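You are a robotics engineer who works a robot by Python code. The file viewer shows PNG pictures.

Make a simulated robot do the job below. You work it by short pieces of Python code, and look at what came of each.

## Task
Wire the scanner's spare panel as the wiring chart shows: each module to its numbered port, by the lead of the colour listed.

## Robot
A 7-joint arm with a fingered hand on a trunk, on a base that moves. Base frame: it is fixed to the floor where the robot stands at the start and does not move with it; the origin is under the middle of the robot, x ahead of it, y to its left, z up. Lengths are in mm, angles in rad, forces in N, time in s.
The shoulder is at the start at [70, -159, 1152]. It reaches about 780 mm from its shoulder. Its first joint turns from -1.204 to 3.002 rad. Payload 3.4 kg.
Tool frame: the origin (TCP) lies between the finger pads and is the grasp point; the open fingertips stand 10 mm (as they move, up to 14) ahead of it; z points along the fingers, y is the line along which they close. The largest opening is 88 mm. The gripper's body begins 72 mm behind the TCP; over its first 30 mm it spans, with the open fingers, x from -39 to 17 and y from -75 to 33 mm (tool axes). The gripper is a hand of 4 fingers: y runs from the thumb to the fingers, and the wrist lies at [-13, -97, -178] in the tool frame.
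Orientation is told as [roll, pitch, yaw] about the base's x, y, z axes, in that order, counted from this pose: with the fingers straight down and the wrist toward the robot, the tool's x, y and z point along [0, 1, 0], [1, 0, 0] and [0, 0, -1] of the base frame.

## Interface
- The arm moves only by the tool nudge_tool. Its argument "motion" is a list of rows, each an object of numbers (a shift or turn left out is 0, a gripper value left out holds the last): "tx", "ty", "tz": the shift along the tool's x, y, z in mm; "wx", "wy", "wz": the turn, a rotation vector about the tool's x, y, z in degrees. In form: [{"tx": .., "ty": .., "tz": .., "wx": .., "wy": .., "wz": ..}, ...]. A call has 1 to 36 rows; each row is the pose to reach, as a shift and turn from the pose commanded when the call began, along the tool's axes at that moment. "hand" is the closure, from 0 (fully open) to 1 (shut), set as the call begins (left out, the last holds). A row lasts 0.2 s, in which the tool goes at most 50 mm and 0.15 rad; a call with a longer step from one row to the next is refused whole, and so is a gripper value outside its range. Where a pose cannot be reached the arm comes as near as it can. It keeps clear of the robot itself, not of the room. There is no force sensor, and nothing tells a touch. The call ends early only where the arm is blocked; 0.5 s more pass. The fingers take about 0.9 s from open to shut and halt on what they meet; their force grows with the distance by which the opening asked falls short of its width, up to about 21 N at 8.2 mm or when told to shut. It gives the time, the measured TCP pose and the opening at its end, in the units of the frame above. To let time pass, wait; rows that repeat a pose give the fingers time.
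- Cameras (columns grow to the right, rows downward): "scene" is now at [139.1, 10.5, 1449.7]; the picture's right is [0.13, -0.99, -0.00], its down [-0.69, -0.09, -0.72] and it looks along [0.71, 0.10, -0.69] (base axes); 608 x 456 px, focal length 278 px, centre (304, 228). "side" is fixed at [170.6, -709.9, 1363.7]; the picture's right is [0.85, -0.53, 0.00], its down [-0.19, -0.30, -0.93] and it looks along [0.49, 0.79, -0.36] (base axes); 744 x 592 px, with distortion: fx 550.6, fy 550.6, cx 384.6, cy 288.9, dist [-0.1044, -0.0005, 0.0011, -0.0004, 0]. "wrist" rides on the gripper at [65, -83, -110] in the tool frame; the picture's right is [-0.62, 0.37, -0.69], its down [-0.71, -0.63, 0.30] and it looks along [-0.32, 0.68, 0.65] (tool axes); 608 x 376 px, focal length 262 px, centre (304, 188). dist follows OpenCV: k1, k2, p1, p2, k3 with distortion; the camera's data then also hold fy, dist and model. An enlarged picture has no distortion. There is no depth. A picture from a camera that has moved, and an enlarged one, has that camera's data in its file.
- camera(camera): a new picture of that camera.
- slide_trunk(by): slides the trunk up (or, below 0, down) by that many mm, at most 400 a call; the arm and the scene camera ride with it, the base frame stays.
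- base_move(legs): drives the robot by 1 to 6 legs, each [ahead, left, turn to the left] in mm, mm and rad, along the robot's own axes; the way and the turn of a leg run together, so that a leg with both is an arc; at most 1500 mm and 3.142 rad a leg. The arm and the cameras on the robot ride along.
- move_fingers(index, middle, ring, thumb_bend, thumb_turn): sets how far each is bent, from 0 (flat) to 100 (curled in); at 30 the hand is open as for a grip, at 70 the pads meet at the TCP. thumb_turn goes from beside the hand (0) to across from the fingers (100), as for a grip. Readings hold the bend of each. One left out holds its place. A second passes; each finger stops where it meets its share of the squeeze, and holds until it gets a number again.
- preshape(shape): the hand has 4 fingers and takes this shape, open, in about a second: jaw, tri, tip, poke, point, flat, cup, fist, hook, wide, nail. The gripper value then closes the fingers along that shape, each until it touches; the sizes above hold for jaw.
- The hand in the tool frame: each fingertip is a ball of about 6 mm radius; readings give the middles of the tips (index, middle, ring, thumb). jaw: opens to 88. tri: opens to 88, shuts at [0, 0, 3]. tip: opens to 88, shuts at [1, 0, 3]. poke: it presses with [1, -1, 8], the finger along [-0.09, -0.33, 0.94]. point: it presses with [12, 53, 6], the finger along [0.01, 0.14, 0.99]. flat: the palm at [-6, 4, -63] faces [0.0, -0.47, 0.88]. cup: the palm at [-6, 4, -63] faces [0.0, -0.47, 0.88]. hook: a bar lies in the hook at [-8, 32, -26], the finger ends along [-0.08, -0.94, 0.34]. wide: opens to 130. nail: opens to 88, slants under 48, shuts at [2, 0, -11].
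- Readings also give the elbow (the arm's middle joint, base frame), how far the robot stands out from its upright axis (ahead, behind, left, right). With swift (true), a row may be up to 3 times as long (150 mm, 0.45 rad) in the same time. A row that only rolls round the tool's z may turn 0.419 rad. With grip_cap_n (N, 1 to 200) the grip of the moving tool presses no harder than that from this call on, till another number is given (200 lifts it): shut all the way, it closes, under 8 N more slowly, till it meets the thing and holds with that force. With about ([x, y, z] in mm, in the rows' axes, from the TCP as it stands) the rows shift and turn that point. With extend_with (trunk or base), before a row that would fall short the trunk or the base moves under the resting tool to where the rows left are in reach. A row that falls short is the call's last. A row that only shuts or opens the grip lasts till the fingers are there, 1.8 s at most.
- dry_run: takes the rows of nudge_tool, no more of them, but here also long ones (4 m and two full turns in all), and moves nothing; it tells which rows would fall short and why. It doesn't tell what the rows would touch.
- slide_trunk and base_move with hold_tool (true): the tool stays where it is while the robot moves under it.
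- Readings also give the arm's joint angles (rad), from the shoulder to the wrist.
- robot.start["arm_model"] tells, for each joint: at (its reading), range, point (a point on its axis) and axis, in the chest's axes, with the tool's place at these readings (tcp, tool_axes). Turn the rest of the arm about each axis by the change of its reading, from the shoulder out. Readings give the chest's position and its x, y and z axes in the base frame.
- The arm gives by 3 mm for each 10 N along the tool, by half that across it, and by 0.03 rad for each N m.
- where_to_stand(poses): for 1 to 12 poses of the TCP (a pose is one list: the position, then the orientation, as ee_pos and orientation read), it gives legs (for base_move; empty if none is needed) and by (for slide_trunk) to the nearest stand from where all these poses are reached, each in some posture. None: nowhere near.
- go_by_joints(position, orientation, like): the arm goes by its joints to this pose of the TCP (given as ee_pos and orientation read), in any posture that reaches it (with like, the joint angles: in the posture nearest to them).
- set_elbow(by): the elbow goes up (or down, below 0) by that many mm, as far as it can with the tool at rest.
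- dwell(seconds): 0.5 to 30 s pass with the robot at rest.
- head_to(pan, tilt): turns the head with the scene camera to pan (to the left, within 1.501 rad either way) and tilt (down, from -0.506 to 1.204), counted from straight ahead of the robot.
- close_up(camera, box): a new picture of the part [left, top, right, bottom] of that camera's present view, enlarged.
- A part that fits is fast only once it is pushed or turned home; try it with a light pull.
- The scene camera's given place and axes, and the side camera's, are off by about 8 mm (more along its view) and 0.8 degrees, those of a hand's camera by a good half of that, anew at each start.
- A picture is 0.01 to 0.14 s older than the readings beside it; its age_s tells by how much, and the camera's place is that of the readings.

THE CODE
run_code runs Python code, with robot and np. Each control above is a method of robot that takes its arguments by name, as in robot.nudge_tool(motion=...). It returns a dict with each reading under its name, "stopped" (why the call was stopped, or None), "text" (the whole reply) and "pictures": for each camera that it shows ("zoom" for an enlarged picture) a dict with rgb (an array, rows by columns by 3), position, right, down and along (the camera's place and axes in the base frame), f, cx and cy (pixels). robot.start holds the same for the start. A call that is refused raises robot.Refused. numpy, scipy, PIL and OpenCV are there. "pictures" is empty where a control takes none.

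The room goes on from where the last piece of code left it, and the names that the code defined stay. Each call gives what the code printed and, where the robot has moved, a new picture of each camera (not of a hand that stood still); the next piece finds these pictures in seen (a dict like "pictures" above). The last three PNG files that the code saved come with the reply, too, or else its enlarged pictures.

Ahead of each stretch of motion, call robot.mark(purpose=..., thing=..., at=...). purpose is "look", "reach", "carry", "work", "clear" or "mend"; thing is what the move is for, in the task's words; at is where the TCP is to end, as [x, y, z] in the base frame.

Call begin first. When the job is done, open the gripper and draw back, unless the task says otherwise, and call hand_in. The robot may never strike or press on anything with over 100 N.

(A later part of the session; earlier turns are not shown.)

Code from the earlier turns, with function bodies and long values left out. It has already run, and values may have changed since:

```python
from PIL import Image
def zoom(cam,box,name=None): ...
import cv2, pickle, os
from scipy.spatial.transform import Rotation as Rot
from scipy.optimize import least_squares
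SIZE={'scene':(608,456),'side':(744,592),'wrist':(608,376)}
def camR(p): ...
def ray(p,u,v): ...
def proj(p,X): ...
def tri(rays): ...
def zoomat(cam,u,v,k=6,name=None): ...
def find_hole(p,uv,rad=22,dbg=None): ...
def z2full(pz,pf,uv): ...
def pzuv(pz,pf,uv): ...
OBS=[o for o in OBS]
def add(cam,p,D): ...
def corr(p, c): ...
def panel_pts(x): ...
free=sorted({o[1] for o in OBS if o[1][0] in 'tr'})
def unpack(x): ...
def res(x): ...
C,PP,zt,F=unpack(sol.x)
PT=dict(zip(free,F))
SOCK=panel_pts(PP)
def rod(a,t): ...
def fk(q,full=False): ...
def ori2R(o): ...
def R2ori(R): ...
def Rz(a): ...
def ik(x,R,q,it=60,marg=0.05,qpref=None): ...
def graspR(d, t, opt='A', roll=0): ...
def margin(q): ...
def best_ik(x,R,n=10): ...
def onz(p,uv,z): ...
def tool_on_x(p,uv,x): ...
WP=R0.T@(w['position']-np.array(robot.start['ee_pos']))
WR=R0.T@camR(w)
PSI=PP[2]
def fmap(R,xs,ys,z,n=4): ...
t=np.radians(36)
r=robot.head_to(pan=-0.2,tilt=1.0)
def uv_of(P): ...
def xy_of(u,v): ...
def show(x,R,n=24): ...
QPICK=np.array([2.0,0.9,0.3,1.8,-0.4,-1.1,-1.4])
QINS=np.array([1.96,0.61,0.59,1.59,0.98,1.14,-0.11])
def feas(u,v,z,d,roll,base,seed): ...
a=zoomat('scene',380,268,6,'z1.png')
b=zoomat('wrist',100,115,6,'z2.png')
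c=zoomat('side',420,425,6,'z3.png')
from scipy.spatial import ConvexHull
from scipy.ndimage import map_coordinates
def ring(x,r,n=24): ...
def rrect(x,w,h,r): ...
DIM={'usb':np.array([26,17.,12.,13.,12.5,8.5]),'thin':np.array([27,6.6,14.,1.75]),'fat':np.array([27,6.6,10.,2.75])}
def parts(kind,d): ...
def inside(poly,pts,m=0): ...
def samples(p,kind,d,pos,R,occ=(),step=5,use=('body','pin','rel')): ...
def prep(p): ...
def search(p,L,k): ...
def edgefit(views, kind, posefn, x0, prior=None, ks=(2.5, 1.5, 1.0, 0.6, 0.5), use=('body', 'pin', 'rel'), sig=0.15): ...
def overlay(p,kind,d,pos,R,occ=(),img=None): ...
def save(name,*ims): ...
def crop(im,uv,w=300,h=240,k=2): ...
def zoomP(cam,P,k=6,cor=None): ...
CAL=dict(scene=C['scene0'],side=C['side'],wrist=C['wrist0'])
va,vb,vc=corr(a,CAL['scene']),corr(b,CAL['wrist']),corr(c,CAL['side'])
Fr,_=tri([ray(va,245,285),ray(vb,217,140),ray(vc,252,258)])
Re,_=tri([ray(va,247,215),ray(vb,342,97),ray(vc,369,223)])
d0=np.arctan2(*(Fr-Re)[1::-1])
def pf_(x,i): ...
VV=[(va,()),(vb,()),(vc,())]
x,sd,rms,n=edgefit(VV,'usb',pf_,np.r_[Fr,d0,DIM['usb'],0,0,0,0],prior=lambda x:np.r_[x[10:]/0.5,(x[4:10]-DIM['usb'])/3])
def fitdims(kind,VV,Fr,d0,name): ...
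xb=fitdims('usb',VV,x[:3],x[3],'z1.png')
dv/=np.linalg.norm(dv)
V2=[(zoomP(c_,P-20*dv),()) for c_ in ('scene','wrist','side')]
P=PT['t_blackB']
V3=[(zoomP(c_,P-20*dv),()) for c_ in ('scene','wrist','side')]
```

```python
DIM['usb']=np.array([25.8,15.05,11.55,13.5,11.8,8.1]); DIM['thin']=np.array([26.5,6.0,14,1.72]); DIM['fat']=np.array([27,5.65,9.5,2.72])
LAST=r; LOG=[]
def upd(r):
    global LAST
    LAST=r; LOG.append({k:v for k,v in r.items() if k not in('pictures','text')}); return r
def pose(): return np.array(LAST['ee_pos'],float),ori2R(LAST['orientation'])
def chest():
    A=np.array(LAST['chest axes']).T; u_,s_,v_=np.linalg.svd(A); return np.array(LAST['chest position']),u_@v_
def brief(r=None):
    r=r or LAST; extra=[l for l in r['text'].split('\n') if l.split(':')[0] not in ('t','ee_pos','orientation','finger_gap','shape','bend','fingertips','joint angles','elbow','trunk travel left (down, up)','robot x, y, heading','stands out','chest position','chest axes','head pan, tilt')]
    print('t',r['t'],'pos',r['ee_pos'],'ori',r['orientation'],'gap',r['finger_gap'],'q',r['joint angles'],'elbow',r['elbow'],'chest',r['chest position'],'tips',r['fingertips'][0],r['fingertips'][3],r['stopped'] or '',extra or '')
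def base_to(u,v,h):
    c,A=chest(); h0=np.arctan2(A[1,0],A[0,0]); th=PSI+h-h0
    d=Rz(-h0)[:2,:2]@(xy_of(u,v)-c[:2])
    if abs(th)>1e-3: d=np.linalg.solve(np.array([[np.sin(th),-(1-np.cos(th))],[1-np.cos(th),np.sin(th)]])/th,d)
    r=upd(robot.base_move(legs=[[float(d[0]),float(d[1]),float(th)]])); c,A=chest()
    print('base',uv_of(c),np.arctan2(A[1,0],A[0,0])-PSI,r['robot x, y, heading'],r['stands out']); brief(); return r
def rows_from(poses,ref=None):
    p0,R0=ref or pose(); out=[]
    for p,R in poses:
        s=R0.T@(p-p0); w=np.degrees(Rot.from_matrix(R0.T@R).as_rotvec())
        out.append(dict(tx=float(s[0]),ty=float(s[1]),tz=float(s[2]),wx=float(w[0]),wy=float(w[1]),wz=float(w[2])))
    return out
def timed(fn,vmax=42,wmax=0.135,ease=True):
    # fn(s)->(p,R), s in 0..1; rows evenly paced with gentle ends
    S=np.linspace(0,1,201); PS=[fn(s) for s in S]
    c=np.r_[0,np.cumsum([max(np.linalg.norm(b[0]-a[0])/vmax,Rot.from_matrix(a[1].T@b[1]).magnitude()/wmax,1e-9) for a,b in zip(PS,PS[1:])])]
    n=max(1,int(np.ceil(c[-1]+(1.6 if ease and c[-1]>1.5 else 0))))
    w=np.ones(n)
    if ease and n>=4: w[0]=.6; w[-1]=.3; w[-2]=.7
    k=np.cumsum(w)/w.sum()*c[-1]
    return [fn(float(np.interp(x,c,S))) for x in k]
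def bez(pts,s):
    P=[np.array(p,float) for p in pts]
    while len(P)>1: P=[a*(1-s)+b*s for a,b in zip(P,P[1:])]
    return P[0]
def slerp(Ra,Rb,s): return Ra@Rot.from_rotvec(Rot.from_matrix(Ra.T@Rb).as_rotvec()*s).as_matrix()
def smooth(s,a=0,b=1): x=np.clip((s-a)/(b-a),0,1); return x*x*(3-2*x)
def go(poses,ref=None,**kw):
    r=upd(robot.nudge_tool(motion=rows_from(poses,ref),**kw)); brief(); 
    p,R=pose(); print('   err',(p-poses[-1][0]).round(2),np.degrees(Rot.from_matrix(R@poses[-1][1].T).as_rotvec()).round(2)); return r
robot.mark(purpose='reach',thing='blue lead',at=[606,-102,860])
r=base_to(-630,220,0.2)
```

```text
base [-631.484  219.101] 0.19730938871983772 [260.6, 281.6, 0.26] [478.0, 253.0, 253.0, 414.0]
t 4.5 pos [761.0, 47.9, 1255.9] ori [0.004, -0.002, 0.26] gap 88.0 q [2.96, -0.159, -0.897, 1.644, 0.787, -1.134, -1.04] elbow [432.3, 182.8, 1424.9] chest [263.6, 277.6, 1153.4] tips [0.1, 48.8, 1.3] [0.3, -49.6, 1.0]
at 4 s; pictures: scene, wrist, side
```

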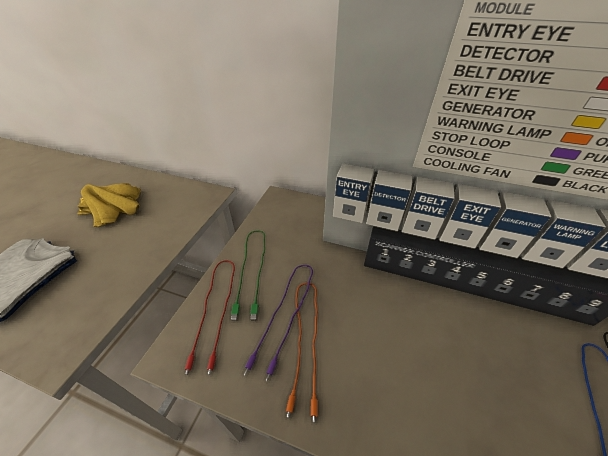

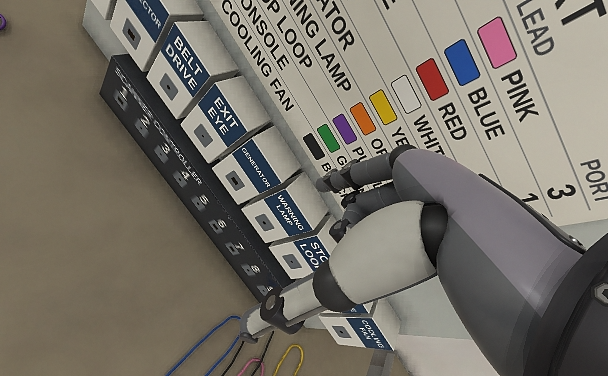

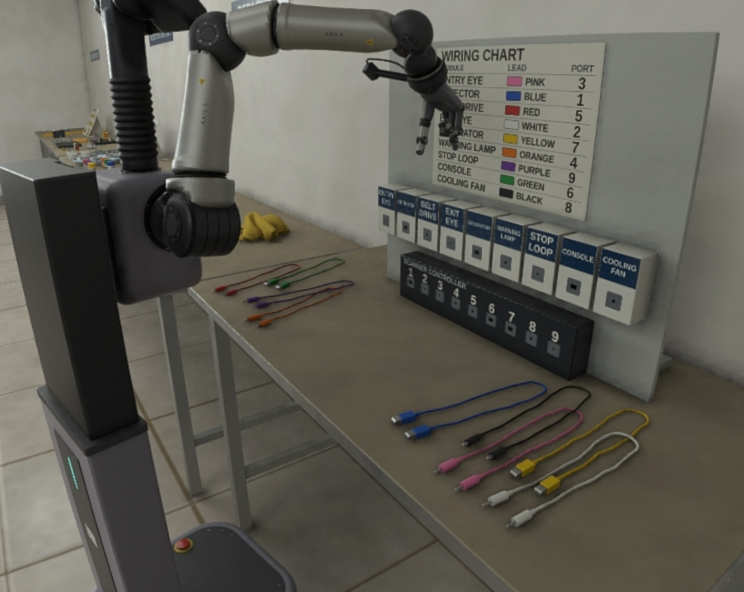

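```python
SK=dict(M0='thin',M1='usb',M2='fat',M3='thin',M4='usb',M5='fat',M6='thin',M7='usb',M8='fat',P1='usb',P2='thin',P3='thin',P4='fat',P5='fat',P6='usb',P7='usb',P8='fat',P9='thin')
HOLE=dict(usb=(12.6,9.0),thin=(4.0,4.0),fat=(6.0,6.0))
NV=np.array([np.cos(PSI),np.sin(PSI),0]); LV=np.array([-np.sin(PSI),np.cos(PSI),0]); UP=np.array([0,0,1.])
def holepoly(k,P=None,grow=0):
    w,h=HOLE[SK[k]]; w+=2*grow;h+=2*grow; P=SOCK[k] if P is None else P
    if SK[k]=='usb': Q=np.array([[1,1],[-1,1],[-1,-1],[1,-1]])*[w/2,h/2]
    else: a=np.arange(20)*np.pi/10; Q=np.c_[np.cos(a),np.sin(a)]*w/2
    return P+Q[:,:1]*LV+Q[:,1:]*UP
def detect(pz,pc,k,tol=8):
    poly=proj(pc,holepoly(k)); area=cv2.contourArea(poly.astype(np.float32)); uv=proj(pc,SOCK[k])
    ppm=pc['f']/((SOCK[k]-pc['position'])@pc['along'])
    g=cv2.GaussianBlur(pz['rgb'].astype(np.float32).mean(2),(0,0),0.8)
    rad=int(ppm*(tol+9)); u,v=int(uv[0]),int(uv[1]); x0,y0=max(u-rad,0),max(v-rad,0); sub=g[y0:v+rad+1,x0:u+rad+1]
    if sub.size<100: return None
    best=None
    for th in np.linspace(sub.min()+6,np.percentile(sub,60),7):
        n,lab,st,ce=cv2.connectedComponentsWithStats((sub<th).astype(np.uint8))
        for i in range(1,n):
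            x,y,w,h,a=st[i]
            if x==0 or y==0 or x+w>=sub.shape[1] or y+h>=sub.shape[0] or not .55*area<a<1.5*area: continue
            c=ce[i]+[x0+.5,y0+.5]; dist=np.linalg.norm(c-uv)/ppm
            m=np.zeros(sub.shape,np.uint8); cv2.fillConvexPoly(m,((poly-uv+c-[x0+.5,y0+.5])*16).astype(np.int32),1,shift=4)
            iou=((lab==i)&(m>0)).sum()/((lab==i)|(m>0)).sum()
            if dist<tol and iou>.62 and (best is None or iou>best[0]): best=(iou,c)
    return best
def observe(cam,keys=None,tol=8,tag=None,keep=True):
    pf=robot.camera(camera=cam)['pictures'][cam]; pc=corr(pf,CAL[cam]); W,H=SIZE[cam]; got={}
    tag=tag or (cam if cam=='side' else '%s%.1f'%(cam,LAST['t']))
    for k in keys or SOCK:
        if (SOCK[k]-pc['position'])@pc['along']<50: continue
        uv=proj(pc,SOCK[k])
        if not(8<uv[0]<W-8 and 8<uv[1]<H-8): continue
        dep=(SOCK[k]-pc['position'])@pc['along']
        pz=zoomat(cam,*uv,float(np.clip(dep/45,2,6))); b=detect(pz,corr(pz,CAL[cam]),k,tol)
        if b:
            got[k]=(b[1],corr(pz,CAL[cam]))
            if keep: OBS.append((tag,k,{a:v for a,v in pz.items() if a!='rgb'},b[1]))
    print(tag,'saw',list(got)); return got
def camof(tag): return 'side' if tag.startswith('side') else tag[:5]
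def adjust(verbose=True):
    global CAL,PP,SOCK,PSI,NV,LV,PT,NUI,ZC
    tags=sorted({o[0] for o in OBS if o[0]!='side'}); nt=len(tags)
    G={}
    for tag,k,p,uv in OBS:
        R=camR(p); G.setdefault(tag,dict(R=R,o=np.array(p['position']),k=[],xy=[],w=[]))
        g=G[tag]; g['k'].append(k); g['xy'].append([(uv[0]-p['cx'])/p['f'],(uv[1]-p['cy'])/p['f']])
        dep=np.linalg.norm((SOCK[k] if k in SOCK else PT[k])-g['o'])
        g['w'].append(1/np.hypot((0.5 if k in SOCK else 1.5)/p['f'],0.08/dep))
    def un(x): return dict(scene=x[:6],side=x[6:12],wrist=x[12:18]),x[18:27],x[27],x[28:28+3*len(free)].reshape(-1,3),dict(zip(tags,x[28+3*len(free):].reshape(-1,6)))
    def rs(x):
        Cc,pp,zt,F,N=un(x); D=panel_pts(pp); D.update(zip(free,F)); r=[]
        for tag,g in G.items():
            c=Cc[camof(tag)]+N.get(tag,0); R=g['R']@Rot.from_rotvec(c[3:]).as_matrix(); o=g['o']+g['R']@c[:3]
            Y=(np.array([D[k] for k in g['k']])-o)@R; e=((Y[:,:2]/Y[:,2:]-np.array(g['xy']))*np.array(g['w'])[:,None]).ravel()
            r.append(np.sign(e)*3*np.sqrt(np.log1p((e/3)**2)))
        for cam,s in (('scene',1),('side',1),('wrist',0.55)): r+=[Cc[cam][:3]/(np.array([4.6,4.6,7])*s),Cc[cam][3:]/(0.008*s)]
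        for tag in tags: r.append(N[tag]/np.r_[[NSIG[0]]*3,[NSIG[1]]*3])
        r+=[(F[:,2]-zt)/0.7,[(pp[3]-80)/.05,(pp[4]-54)/.05,pp[7]/1,pp[8]/1]]
        return np.concatenate(r)
    x0=np.r_[CAL['scene'],CAL['side'],CAL['wrist'],PP,858,np.array([PT[k] for k in free]).ravel(),np.concatenate([NUI.get(t_,np.zeros(6)) for t_ in tags])]
    s=least_squares(rs,x0,x_scale='jac',max_nfev=20); CAL,PP,ZC,F,NUI=un(s.x); PT=dict(zip(free,F)); SOCK=panel_pts(PP); PSI=PP[2]
    NV=np.array([np.cos(PSI),np.sin(PSI),0]); LV=np.array([-np.sin(PSI),np.cos(PSI),0])
    sd=np.sqrt(np.diag(np.linalg.inv(s.jac.T@s.jac)))
    if verbose:
        print('cost',round(s.cost,1),len(s.fun),'max',np.abs(s.fun).max().round(1)); print(CAL); print('sd wrist',sd[12:18]); print(PP,ZC,sd[18:28])
        for t_ in tags[-4:]: print(t_,NUI[t_][:3],NUI[t_][3:]*1000)
NUI={}; NSIG=(0.7,0.002)
g1=observe('scene',tol=12); g2=observe('wrist',tol=12); adjust()
w=robot.camera(camera='wrist')['pictures']['wrist']; p,R=pose(); print(R.T@(w['position']-p),(R.T@camR(w)).T)
```

```text
scene4.5 saw ['M0', 'P1', 'M1', 'P2', 'M2', 'P3', 'M3', 'P4', 'M4', 'P5', 'M5', 'P6', 'P7', 'P8', 'P9']
wrist4.5 saw ['P1', 'M1', 'P2', 'M2', 'P3', 'M3', 'P4', 'M4', 'P5', 'M5', 'P6', 'M6', 'P7', 'P8', 'M8', 'P9']
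cost 15.3 284 max 1.5
{'scene': array([ 3.138, -0.567, 10.513, -0.002,  0.001,  0.   ]), 'side': array([ 3.884, -2.535, -7.31 , -0.004,  0.005, -0.007]), 'wrist': array([-2.012, -0.818, -3.248, -0.007, -0.001, -0.   ])}
sd wrist [1.979 2.06  2.503 0.002 0.002 0.002]
[ 907.02    97.36     0.063   80.001   53.997 1033.457  901.475    0.058   -0.005] 857.7143980334602 [2.191 2.407 0.002 0.041 0.03  2.611 2.617 0.301 0.068 2.438]
scene0 [ 0.264 -0.029  0.168] [-0.082  0.068 -0.074]
scene4.5 [-0.191  0.016 -0.063] [-0.028  0.019  0.082]
wrist0 [-0.33   0.056  0.086] [-1.094 -0.502 -0.46 ]
wrist4.5 [ 0.176 -0.119 -0.193] [-0.277  0.278  0.411]
[  65.267  -83.219 -109.206] [[-0.617  0.371 -0.694]
 [-0.717 -0.629  0.301]
 [-0.325  0.683  0.654]]
at 4 s; pictures: 124_zoom.png, 125_zoom.png, 126_zoom.png
```

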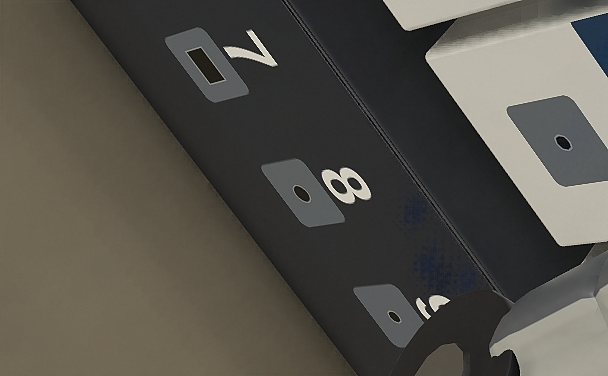

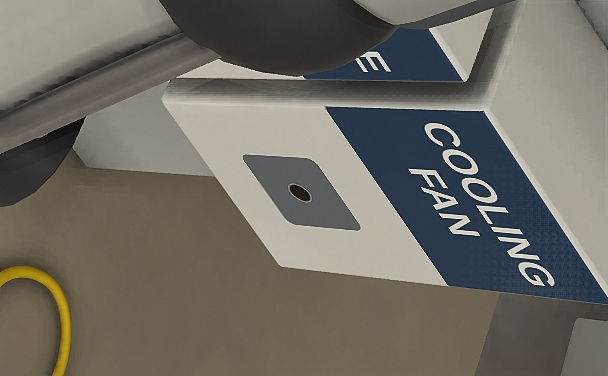

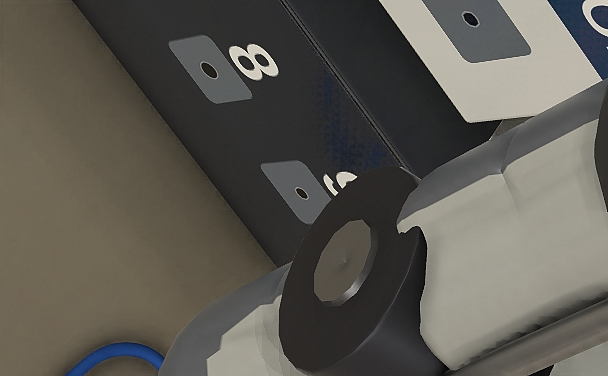

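```python
PIN=np.array([0.3,0,3.0])
def tcp_for(P,R): return np.array(P,float)-R@PIN
def plug_on_table(kind,Fr,d0,cams=('side','wrist'),occ=None,name='z1.png',ks=(4,2.5,1.5,1.0,0.6,0.5),zsig=1.5,slack=0.7):
    V=[(zoomP(c_,np.array(Fr)-10*Rz(d0)[:,0],k=6 if c_!='wrist' else wzoom(Fr)),()) for c_ in cams]
    V=[(v,finger_polys(v,Fr)) for v,_ in V]
    n=len(V)
    def pf_(x,i): return x[:3]+([0,0,0] if i==0 else (x[4+2*(i-1)]*np.array(V[i][0]['right'])+x[5+2*(i-1)]*np.array(V[i][0]['down']))),Rz(x[3]),DIM[kind]
    x,sd,rms,m=edgefit(V,kind,pf_,np.r_[Fr,d0,np.zeros(2*(n-1))],prior=lambda x:np.r_[x[4:]/slack,(x[2]-ZC)/zsig],ks=ks)
    print('plug',x,'deg %.1f'%np.degrees(x[3]),'sd',sd[:4],'rms %.2f'%rms,m)
    ims=[]
    for i,(v,oc) in enumerate(V):
        im=overlay(v,kind,DIM[kind],*pf_(x,i)[:2],occ=oc)
        ims.append(im if cams[i]=='wrist' else crop(im,proj(v,x[:3]-10*Rz(x[3])[:,0]),300,250,1.5))
    save(name,*ims); return x[:3],x[3]
def wzoom(P):
    w=robot.camera(camera='wrist')['pictures']['wrist']; return float(np.clip(np.linalg.norm(np.array(P)-w['position'])/42,2,6))
SPH=np.array([[np.sin(a)*np.cos(b),np.sin(a)*np.sin(b),np.cos(a)] for a in np.linspace(0.2,np.pi-.2,7) for b in np.arange(12)*np.pi/6])
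MOUNT=[]
def toolpose():
    w=robot.camera(camera='wrist')['pictures']['wrist']; p,R=pose()
    key=tuple(np.round(p,1))
    if not MOUNT or MOUNT[-1][0]!=key: MOUNT.append((key,R.T@(w['position']-p),R.T@camR(w)))
    mp=np.mean([m[1] for m in MOUNT],0); mR=Rot.from_matrix(np.array([m[2] for m in MOUNT])).mean().as_matrix()
    Rt=camR(w)@mR.T; return w['position']-Rt@mp,Rt
MOUNT.append(((0,),WP,WR))
def finger_polys(v,P):
    p,R=toolpose(); tips=np.array(LAST['fingertips']); out=[]
    for tip,j in ((tips[0],np.array([2,(25+tips[0][1])/2+6,-24])),(tips[3],np.array([0,(-33+tips[3][1])/2-3,-22]))):
        X=p+np.r_[tip+SPH*7.2,j+SPH*10]@R.T
        if np.linalg.norm(p+R@tip-v['position'])>np.linalg.norm(np.array(P)-v['position'])+22: continue
        if ((X-v['position'])@v['along']).min()<10: continue
        uv=proj(v,X); out.append(uv[ConvexHull(uv).vertices])
    return out
TILT=np.radians(36); GB=16.0
Fr,dA=plug_on_table('usb',xb[:3],xb[3],cams=('side',))
Rg=graspR(dA,TILT,'B'); G=Fr-GB*Rz(dA)[:,0]
p0,R0=pose(); p1=tcp_for(G+[0,0,45],Rg)
path=timed(lambda s:(bez([p0,p0+[-120,-60,-40],p1+[0,0,160],p1],s),slerp(R0,Rg,smooth(s,0,.9))))
print(len(path)); print(robot.dry_run(motion=rows_from(path))['text'])
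```

```text
plug [ 590.802 -100.416  855.805    3.068] deg 175.8 sd [0.657 0.931 0.77  0.003] rms 0.67 103
15
would fall short: row 1, 2 (row 1: the arm would meet the robot's body; short by 18.0 mm and 0.017 rad; another posture of the arm reaches the last pose; with extend_with the robot looks for a place from which the rows are in reach)
fingertips at the last pose, as now bent (base frame): [[612.0, -52.0, 902.0], [638.0, -106.0, 931.0], [653.0, -110.0, 929.0], [605.0, -150.0, 903.0]]
at 4 s; pictures: scene, wrist, side, z1.png
```

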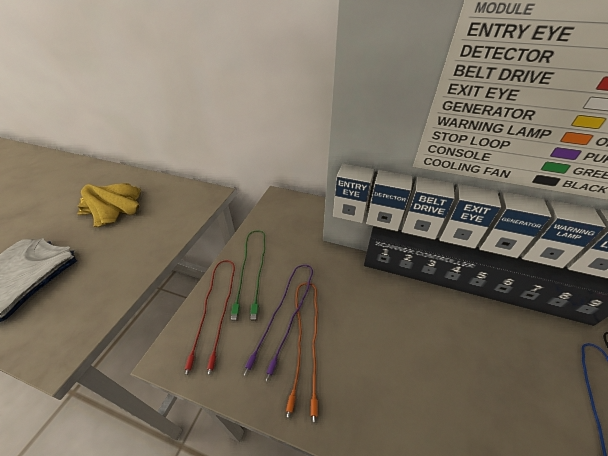

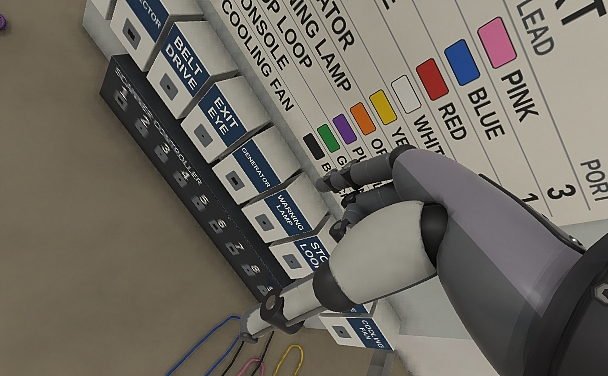

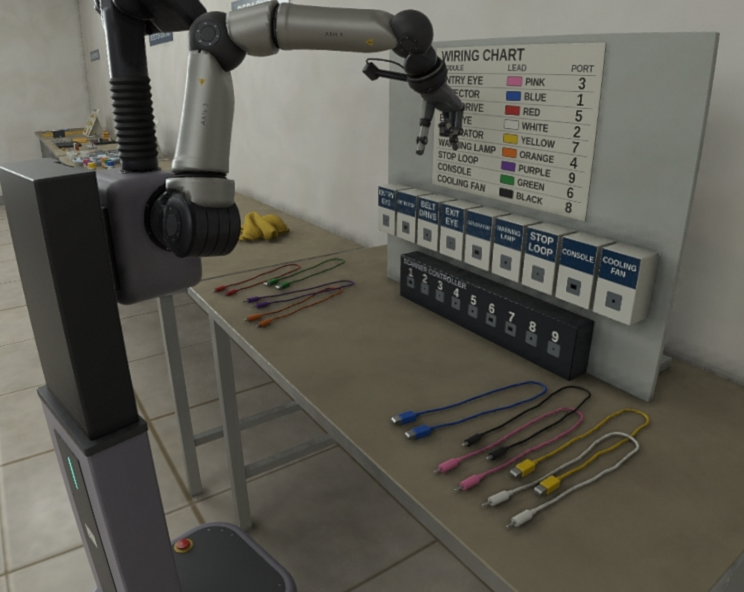

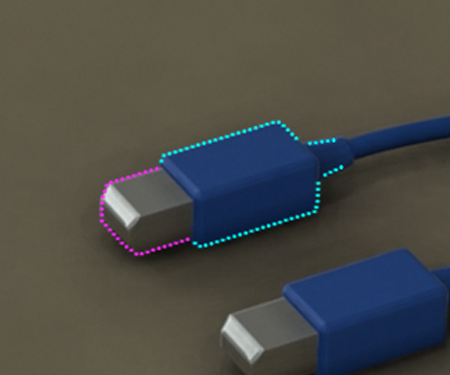

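```python
def solve(p,R,seed,pref=True):
    c,A=chest(); q,e=ik(A.T@(p-c),A.T@R,np.array(seed,float),it=60,qpref=1 if pref else None); return q,e
def fkw(q):
    c,A=chest(); x,R,P,_=fk(q,True); return c+A@x,A@R,c+P@A.T
def jpath(qa,qb,n=8):
    for s in np.linspace(0,1,n+1):
        x,R,P=fkw(qa+(qb-qa)*s); dv=R@np.array([np.cos(TILT),0,np.sin(TILT)]); cam=x+R@[72,-95,-125]
        print('  tcp uvz',uv_of(x).round(),x[2].round(),'plugdir',dv.round(2),'wrist',uv_of(P[5]).round(),P[5][2].round(),'cam',uv_of(cam).round(),cam[2].round(),'elbow',uv_of(P[3]).round(),P[3][2].round())
p1=tcp_for(G+[0,0,75],Rg)
q1,e=solve(p1,Rg,QPICK); print(q1,e,margin(q1)); jpath(np.array(LAST['joint angles']),q1)
for cp in ([20,-60,-120],[0,-100,-60]):
    path=timed(lambda s:(bez([p0,p0+cp,p1+[0,0,130],p1],s),slerp(R0,Rg,smooth(s,0,.9))))
    print(len(path)); print(robot.dry_run(motion=rows_from(path))['text'])
```

```text
[ 2.401  0.917 -0.654  1.243  0.099 -1.649 -2.096] 7.475518791064808e-07 0.3579340480893707
  tcp uvz [-148.  -37.] 1257.0 plugdir [-0.21  0.78 -0.59] wrist [-240.  -69.] 1435.0 cam [-255.   14.] 1382.0 elbow [-469.  115.] 1426.0
  tcp uvz [-150.  -55.] 1211.0 plugdir [-0.41  0.72 -0.56] wrist [-212.  -98.] 1400.0 cam [-247.  -19.] 1350.0 elbow [-443.   82.] 1421.0
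  tcp uvz [-158.  -73.] 1167.0 plugdir [-0.59  0.64 -0.49] wrist [-189. -128.] 1360.0 cam [-242.  -55.] 1316.0 elbow [-418.   49.] 1409.0
  tcp uvz [-170.  -92.] 1123.0 plugdir [-0.73  0.55 -0.4 ] wrist [-173. -157.] 1315.0 cam [-241.  -93.] 1281.0 elbow [-397.   17.] 1392.0
  tcp uvz [-188. -111.] 1081.0 plugdir [-0.84  0.45 -0.31] wrist [-164. -185.] 1268.0 cam [-244. -131.] 1243.0 elbow [-379.  -14.] 1371.0
  tcp uvz [-211. -130.] 1040.0 plugdir [-0.91  0.35 -0.21] wrist [-163. -214.] 1219.0 cam [-251. -169.] 1203.0 elbow [-367.  -45.] 1345.0
  tcp uvz [-239. -148.] 1002.0 plugdir [-0.96  0.25 -0.13] wrist [-170. -241.] 1168.0 cam [-263. -207.] 1162.0 elbow [-360.  -73.] 1316.0
  tcp uvz [-272. -165.] 966.0 plugdir [-0.99  0.15 -0.05] wrist [-185. -267.] 1118.0 cam [-282. -243.] 1119.0 elbow [-360. -100.] 1285.0
  tcp uvz [-310. -180.] 933.0 plugdir [-1.    0.07 -0.  ] wrist [-210. -292.] 1070.0 cam [-308. -276.] 1077.0 elbow [-365. -124.] 1254.0
14
every row is in reach
fingertips at the last pose, as now bent (base frame): [[612.0, -52.0, 932.0], [638.0, -105.0, 961.0], [653.0, -110.0, 959.0], [605.0, -150.0, 933.0]]
14
every row is in reach
fingertips at the last pose, as now bent (base frame): [[612.0, -52.0, 932.0], [638.0, -105.0, 961.0], [653.0, -110.0, 959.0], [605.0, -150.0, 933.0]]
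at 4 s; pictures: scene, wrist, side
```

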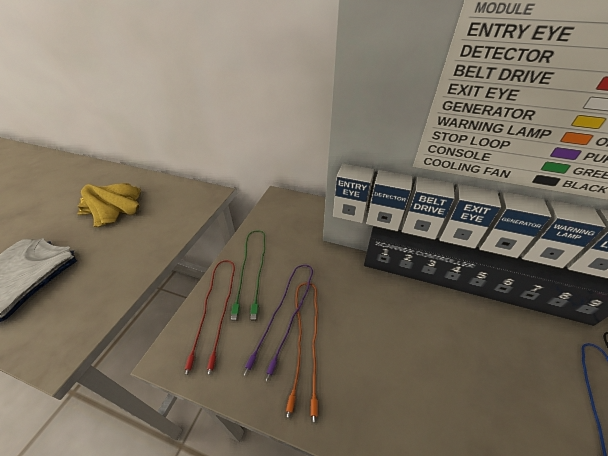

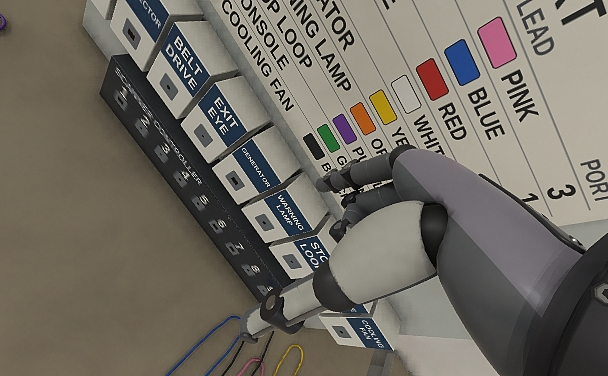

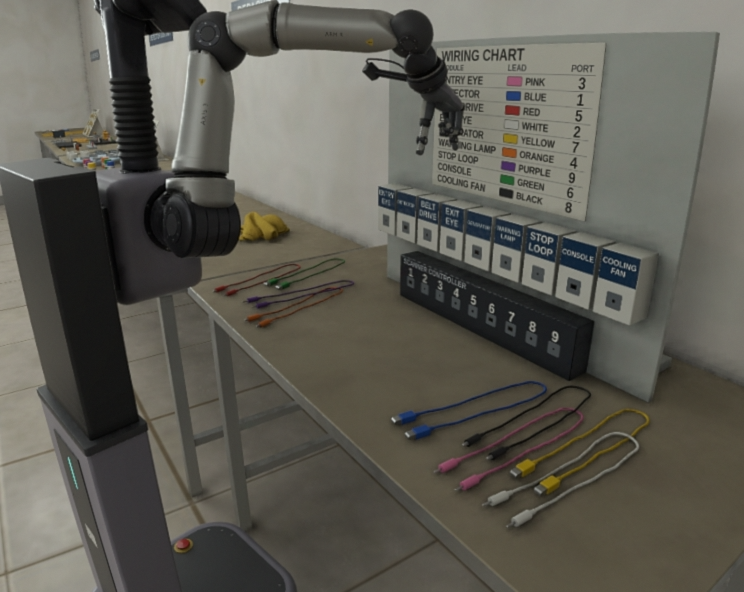

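```python
p1=tcp_for(G+[0,0,30],Rg)
path=timed(lambda s:(bez([p0,p0+[10,-70,-110],p1+[0,0,130],p1],s),slerp(R0,Rg,smooth(s,0,.85))))
d=robot.dry_run(motion=rows_from(path)); print(d['text'])
if 'every row' in d['text']:
    robot.mark(purpose='reach',thing='blue lead, first plug',at=p1.tolist())
    go(path,hand=0.63)
    print(LAST['fingertips'])
    p,R=toolpose(); print(p,R2ori(R))
```

```text
every row is in reach
fingertips at the last pose, as now bent (base frame): [[612.0, -52.0, 887.0], [638.0, -106.0, 916.0], [653.0, -110.0, 914.0], [605.0, -150.0, 888.0]]
t 8.7 pos [609.6, -100.4, 888.4] ori [0.632, 0.005, 1.495] gap 31.0 q [2.094, 0.833, -0.654, 1.196, 0.342, -1.623, -2.258] elbow [585.9, -26.3, 1220.1] chest [263.4, 276.8, 1152.3] tips [0.6, 22.0, 3.5] [-0.3, -23.1, 2.7]  ["joints allow a turn about the tool's z of: [5.236, -1.222]"]
   err [0.84 1.34 0.34] [-0.27  0.23 -0.13]
[[0.6, 22.0, 3.5], [-6.5, -3.3, -39.8], [-21.1, -6.1, -46.1], [-0.3, -23.1, 2.7]]
[ 609.649 -100.562  888.476] [0.633 0.006 1.495]
at 9 s; pictures: scene, wrist, side
```

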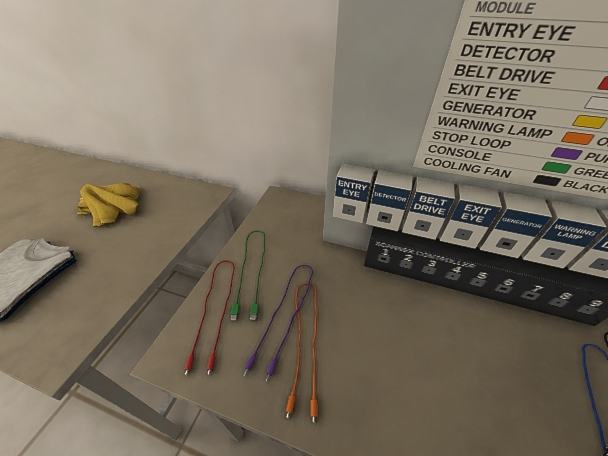

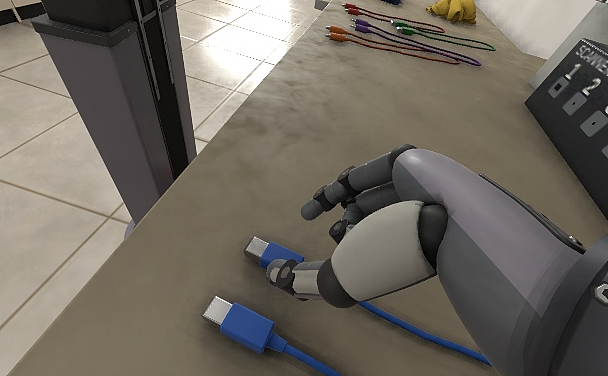

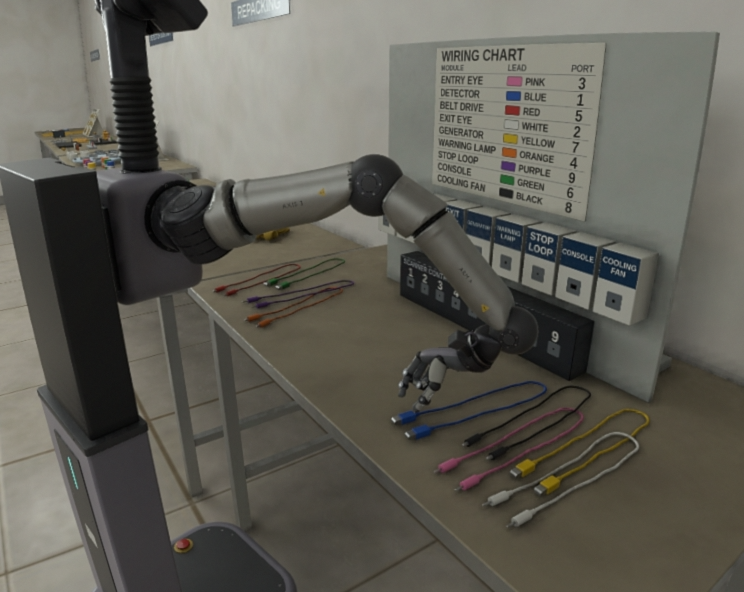

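```python
g2=observe('wrist',tol=10)
def pseudo(name,kind,Fr,d0,views):
    # fit the plug in each view on its own and keep where its front face is seen
    for tag,raw in views:
        v=corr(raw,CAL[camof(tag)]); oc=finger_polys(v,Fr) if tag not in('scene0','wrist0') else ()
        x,sd,rms,m=edgefit([(v,oc)],kind,lambda x,i:(Fr+x[0]*v['right']+x[1]*v['down']+x[2]*v['along'],Rz(x[3]),DIM[kind]),[0,0,0,d0],prior=lambda x:[x[2]/3,(x[3]-d0)/0.03],ks=(4,2.5,1.5,1,.6,.5))
        print(name,tag,x,sd,rms,m); OBS.append((tag,name,{a:b for a,b in raw.items() if a!='rgb'},proj(v,Fr+x[0]*v['right']+x[1]*v['down']+x[2]*v['along'])))
    if name not in free: free.append(name); PT[name]=np.array(Fr)
def rawzoom(cam,P,k=6):
    pf=robot.camera(camera=cam)['pictures'][cam]; uv=proj(corr(pf,CAL[cam]),P); return zoomat(cam,uv[0],uv[1],k)
FB=onz(corr(a,CAL['scene']),(351,302),857); FrB,dB=plug_on_table('usb',FB,np.pi,cams=('wrist','side'),name='z3.png')
tw='wrist%.1f'%LAST['t']
pseudo('t_blueB','usb',FrB,dB,[('scene0',a),('wrist0',b),('side',c),(tw,rawzoom('wrist',FrB-8*Rz(dB)[:,0],4))])
pseudo('t_blueA','usb',Fr,dA,[('scene0',a),('wrist0',b),('side',c),(tw,rawzoom('wrist',Fr-8*Rz(dB)[:,0],4))])
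adjust()
def tips_overlay(v,im=None):
    im=v['rgb'].copy() if im is None else im; p,R=toolpose()
    for tip in np.array(LAST['fingertips'])[[0,3]]:
        uv=proj(v,p+(tip+SPH*6)@R.T); cv2.polylines(im,[(uv[ConvexHull(uv).vertices]*8).astype(np.int32)],True,(255,255,0),1,cv2.LINE_AA,3)
    return im
p,R=toolpose()
save('z1.png',tips_overlay(zoomP('wrist',p+[0,0,-8],2.7))); save('z2.png',tips_overlay(zoomP('side',p+[0,0,-8],6)))
```

```text
wrist8.7 saw ['P1', 'P2', 'P3']
plug [ 588.803 -147.649  855.892    3.066   -3.03    -1.182] deg 175.7 sd [0.038 0.057 0.223 0.001] rms 0.71 239
t_blueB scene0 [-0.182 -0.992  3.061  3.069] [0.684 0.46  2.235 0.004] 0.9904183549789165 76
t_blueB wrist0 [-0.195 -2.195  1.73   3.066] [0.782 0.224 1.004 0.002] 0.6937419517140146 116
t_blueB side [-2.81  -0.724  1.775  3.067] [0.105 0.346 1.339 0.003] 0.7009509792049151 105
t_blueB wrist8.7 [-0.001  0.013  0.024  3.065] [0.058 0.11  0.211 0.002] 0.5258218694855963 135
t_blueA scene0 [ 3.758 -1.176  6.143  3.075] [0.551 0.445 2.285 0.003] 1.0117822803081695 75
t_blueA wrist0 [ 1.889  2.323 -1.235  3.07 ] [0.55  0.227 0.683 0.002] 0.6423093049325658 121
t_blueA side [ 0.024 -0.006  0.13   3.067] [0.075 0.319 1.378 0.003] 0.653350305132918 104
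t_blueA wrist8.7 [-2.054  6.354 15.638  3.082] [0.172 0.244 1.174 0.003] 1.0488475121677632 84
cost 38.2 314 max 3.9
{'scene': array([ 3.104, -0.656, 12.632, -0.003,  0.001, -0.   ]), 'side': array([ 5.717, -2.081, -5.42 , -0.005,  0.004, -0.006]), 'wrist': array([-2.608, -1.788, -1.149, -0.007, -0.002, -0.001])}
sd wrist [1.344 1.531 1.246 0.001 0.002 0.002]
[ 908.26    98.112    0.063   80.007   53.999 1031.427  899.465   -0.117   -0.004] 856.1531609470418 [0.997 1.192 0.002 0.04  0.029 2.114 2.118 0.244 0.067 1.969]
scene4.5 [-0.131  0.02   0.031] [-0.161  0.     0.198]
wrist0 [-0.283 -0.001  0.062] [-1.11  -0.643 -0.02 ]
wrist4.5 [ 0.095  0.075 -0.061] [-0.432  0.016  1.02 ]
wrist8.7 [-0.012 -0.211 -0.038] [ 0.116  0.223 -1.284]
at 9 s; pictures: z3.png, z1.png, z2.png
```

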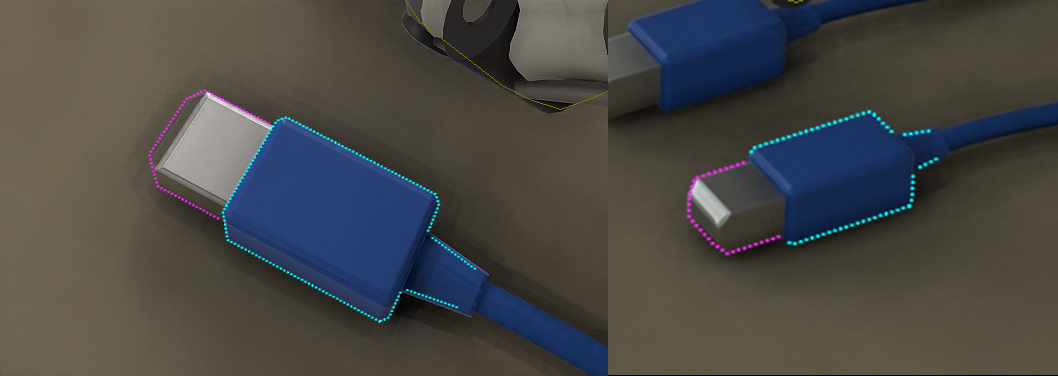

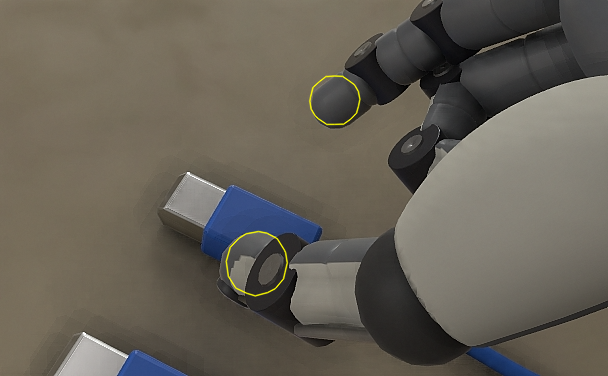

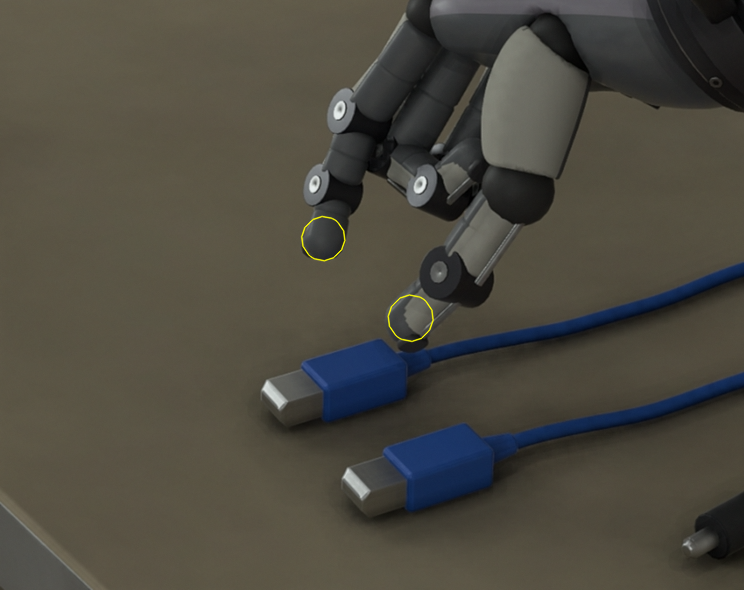

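```python
OBS=[o for o in OBS if not o[1].startswith('t_blue')]
vs=[('scene0',a),('wrist0',b),('side',c)]
FA0,_=tri([ray(corr(a,CAL['scene']),245,285),ray(corr(b,CAL['wrist']),217,140),ray(corr(c,CAL['side']),252,258)]); print(FA0,PT['t_blueA'],PT['t_blueB'])
pseudo('t_blueB','usb',PT['t_blueB'],dB,vs+[(tw,rawzoom('wrist',FrB-8*Rz(dB)[:,0],4))])
pseudo('t_blueA','usb',FA0,dA,vs+[(tw,rawzoom('wrist',FA0-8*Rz(dB)[:,0],4))])
adjust(); print(PT['t_blueA'],PT['t_blueB'])
Fr,dA=plug_on_table('usb',PT['t_blueA'],dA,cams=('wrist','side'),ks=(1.5,1,.6,.5))
```

```text
[ 590.188 -102.058  856.17 ] [ 590.992 -101.519  855.848] [ 588.129 -145.995  856.461]
t_blueB scene0 [ 0.626 -0.763  4.125  3.068] [0.688 0.463 2.251 0.004] 0.956426229088173 75
t_blueB wrist0 [-0.098 -1.655  4.514  3.066] [0.779 0.223 1.    0.002] 0.7040717624405841 116
t_blueB side [-0.661  1.249  2.618  3.066] [0.106 0.347 1.345 0.003] 0.7169827290800669 105
t_blueB wrist8.7 [-0.598  0.81   1.26   3.066] [0.058 0.109 0.21  0.002] 0.5455401282891675 135
t_blueA scene0 [ 1.272 -1.472  6.681  3.074] [0.55  0.445 2.283 0.004] 1.0125247652792917 75
t_blueA wrist0 [-0.228  0.464  0.604  3.07 ] [0.55  0.227 0.683 0.002] 0.6504180234006564 121
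t_blueA side [0.294 0.55  2.451 3.066] [0.073 0.316 1.363 0.003] 0.6811942098100638 104
t_blueA wrist8.7 [-0.312  2.48   7.902  3.077] [0.289 0.438 2.127 0.003] 0.8370400161713218 88
cost 38.1 314 max 4.0
{'scene': array([ 3.136, -0.636, 12.721, -0.003,  0.001,  0.   ]), 'side': array([ 5.739, -1.931, -5.402, -0.005,  0.004, -0.006]), 'wrist': array([-2.545, -1.816, -1.084, -0.007, -0.002, -0.001])}
sd wrist [1.343 1.531 1.246 0.001 0.002 0.002]
[ 908.352   98.039    0.063   80.009   54.    1031.394  899.432   -0.11    -0.004] 856.0724060477286 [0.997 1.191 0.002 0.04  0.029 2.114 2.117 0.244 0.067 1.969]
scene4.5 [-0.125  0.011  0.032] [-0.154  0.027  0.194]
wrist0 [-0.312  0.031  0.089] [-1.096 -0.644 -0.159]
wrist4.5 [ 0.066  0.124 -0.043] [-0.435  0.078  0.917]
wrist8.7 [ 0.051 -0.294 -0.082] [ 0.096  0.165 -1.006]
[ 590.999 -101.697  855.745] [ 588.147 -145.86   856.368]
plug [ 591.07  -101.72   854.732    3.07    -0.215   -0.706] deg 175.9 sd [0.071 0.221 0.413 0.002] rms 0.59 190
at 9 s; pictures: z1.png
```

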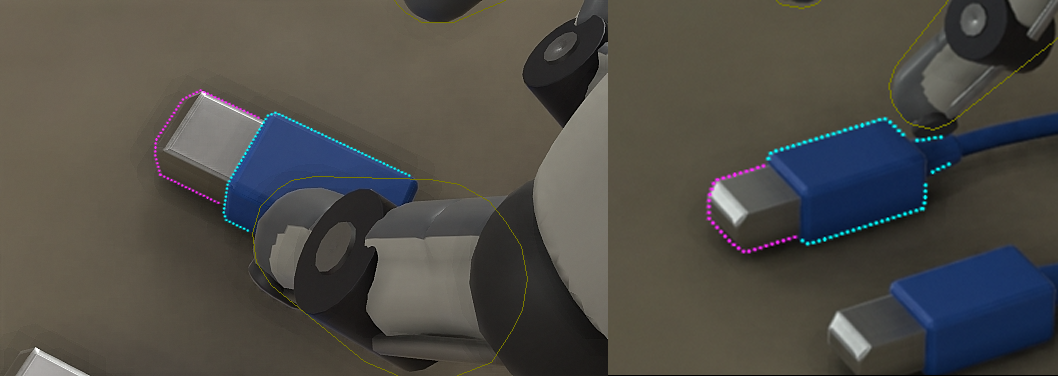

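```python
def resid(th=0.25):
    D=dict(SOCK); D.update(PT); out=[]
    for tag,k,p,uv in OBS:
        pc=corr(p,CAL[camof(tag)]+NUI.get(tag,0)); e=(proj(pc,D[k])-uv)*((D[k]-pc['position'])@pc['along'])/pc['f']
        if np.linalg.norm(e)>th: print(tag,k,e.round(2))
resid(0.35)
print({k:round(v[2],1) for k,v in PT.items()})
```

```text
scene0 t_blackA [-0.17  0.47]
scene0 r_pinkA [ 0.51 -0.78]
scene0 r_pinkB [ 0.4  -0.44]
scene0 r_whiteA [ 0.35 -0.65]
scene0 r_whiteB [ 0.07 -0.87]
scene0 t_redA [-0.26  0.26]
scene0 t_redB [-0.25  0.85]
scene0 t_orangeA [-0.43  0.28]
scene0 t_orangeB [-0.09  0.45]
side t_redA [0.33 0.19]
side t_redB [ 0.54 -0.18]
side t_orangeA [0.34 0.32]
scene0 t_blueB [0.18 1.66]
wrist0 t_blueB [-2.89  0.01]
side t_blueB [ 0.63 -0.62]
scene0 t_blueA [-0.43  2.3 ]
wrist0 t_blueA [ 0.56 -1.6 ]
{'r_pinkA': np.float64(855.9), 'r_pinkB': np.float64(855.8), 'r_whiteA': np.float64(855.9), 'r_whiteB': np.float64(856.1), 't_blackA': np.float64(856.2), 't_blackB': np.float64(856.4), 't_orangeA': np.float64(856.4), 't_orangeB': np.float64(856.1), 't_pinkA': np.float64(855.8), 't_pinkB': np.float64(855.8), 't_purpleA': np.float64(856.1), 't_purpleB': np.float64(856.1), 't_redA': np.float64(856.2), 't_redB': np.float64(856.2), 't_whiteA': np.float64(856.0), 't_whiteB': np.float64(856.3), 't_blueB': np.float64(856.4), 't_blueA': np.float64(855.7)}
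at 9 s; pictures: none, as the robot has not moved
```

```python
OBS=[o for o in OBS if not (o[1].startswith('t_blue') and o[0] in('scene0','wrist0'))]
adjust()
Fr,dA=plug_on_table('usb',PT['t_blueA'],dA,cams=('wrist','side'),ks=(1.5,1,.6,.5),zsig=0.5)
G=Fr-GB*Rz(dA)[:,0]; G[2]=ZC+1.0; Rg=graspR(dA,TILT,'B'); print(G)
p0,R0=toolpose(); p1=tcp_for(G,Rg)
path=[(p0+(p1-p0)*np.array([min(1,s*1.6),min(1,s*1.6),s]),slerp(R0,Rg,min(1,s*1.6))) for s in (.35,.7,.92,1)]
robot.mark(purpose='reach',thing='blue lead, first plug',at=p1.tolist())
go(path,ref=(p0,R0))
p,R=toolpose(); print(p-p1)
save('z1.png',tips_overlay(zoomP('wrist',p,2.7))); save('z2.png',tips_overlay(zoomP('side',p,6)))
```

```text
cost 16.5 306 max 1.9
{'scene': array([ 2.829, -0.648, 12.953, -0.002,  0.001, -0.   ]), 'side': array([ 5.384, -1.742, -5.143, -0.005,  0.004, -0.006]), 'wrist': array([-2.93 , -2.146, -1.09 , -0.007, -0.002, -0.001])}
sd wrist [1.387 1.551 1.256 0.001 0.002 0.002]
[ 908.463   98.587    0.063   80.008   54.001 1031.297  899.303   -0.055   -0.009] 855.8025885333219 [1.    1.285 0.002 0.04  0.029 2.118 2.121 0.246 0.067 1.971]
scene4.5 [-0.141  0.045  0.004] [-0.102 -0.001  0.169]
wrist0 [-0.342  0.046  0.051] [-0.98  -0.597 -0.315]
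wrist4.5 [0.095 0.092 0.026] [-0.168  0.071  0.711]
wrist8.7 [ 0.023 -0.302 -0.113] [-0.27   0.161 -0.633]
plug [ 590.671 -101.775  855.252    3.069   -0.155   -0.496] deg 175.8 sd [0.06  0.173 0.322 0.002] rms 0.57 190
[ 606.628 -102.937  856.803]
t 10.2 pos [608.9, -102.9, 860.7] ori [0.625, 0.001, 1.505] gap 33.3 q [1.983, 0.88, -0.559, 1.127, 0.339, -1.6, -2.264] elbow [587.9, -32.9, 1197.1] chest [263.3, 277.0, 1152.3] tips [0.6, 22.0, 3.5] [1.1, -21.6, 2.1]  ["joints allow a turn about the tool's z of: [5.236, -1.047]"]
   err [0.27 0.18 1.65] [-0.07 -0.19  0.39]
[-0.361 -0.417  1.418]
at 10 s; pictures: scene, wrist, side, z1.png, z2.png
```

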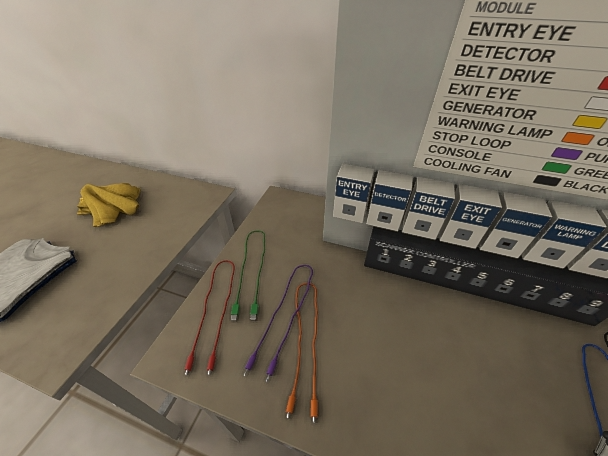

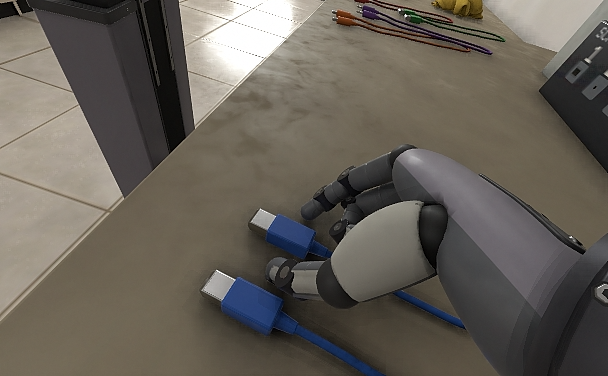

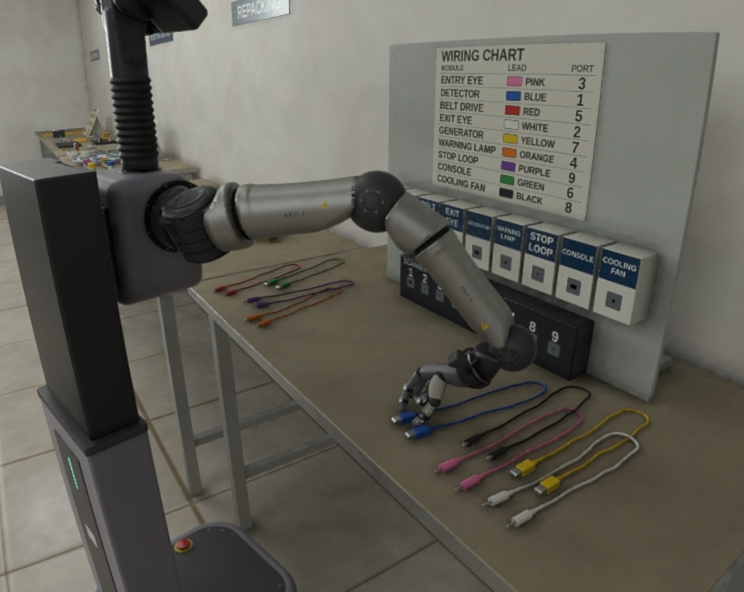

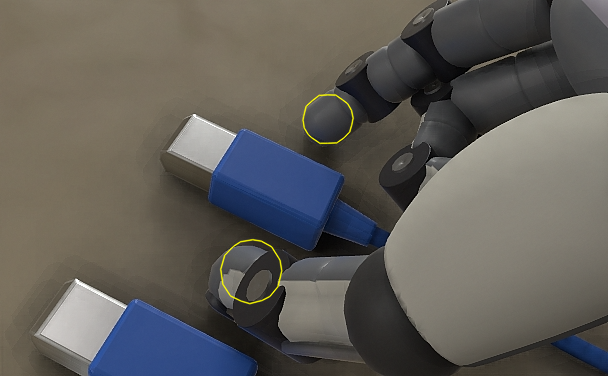

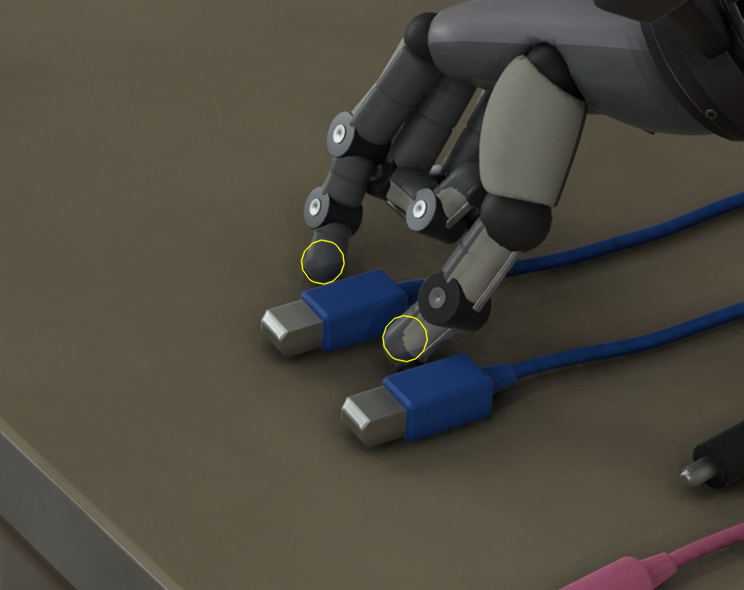

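```python
robot.mark(purpose='reach',thing='blue lead, first plug',at=p1.tolist())
r=upd(robot.nudge_tool(motion=[dict(tx=0,ty=0,tz=0)],hand=1.0)); brief()
p,R=toolpose(); print(p,R2ori(R))
save('z1.png',tips_overlay(zoomP('wrist',p,2.7))); save('z2.png',tips_overlay(zoomP('side',p,6)))
```

```text
t 11.1 pos [608.7, -103.0, 860.6] ori [0.625, 0.001, 1.505] gap 19.3 q [1.983, 0.881, -0.559, 1.127, 0.339, -1.6, -2.265] elbow [587.9, -32.9, 1197.1] chest [263.3, 276.9, 1152.3] tips [-0.3, 14.8, 4.0] [0.7, -16.0, 1.7]  ["joints allow a turn about the tool's z of: [5.236, -1.047]"]
[ 608.147 -103.472  860.474] [0.625 0.001 1.504]
at 11 s; pictures: scene, wrist, side, z1.png, z2.png
```

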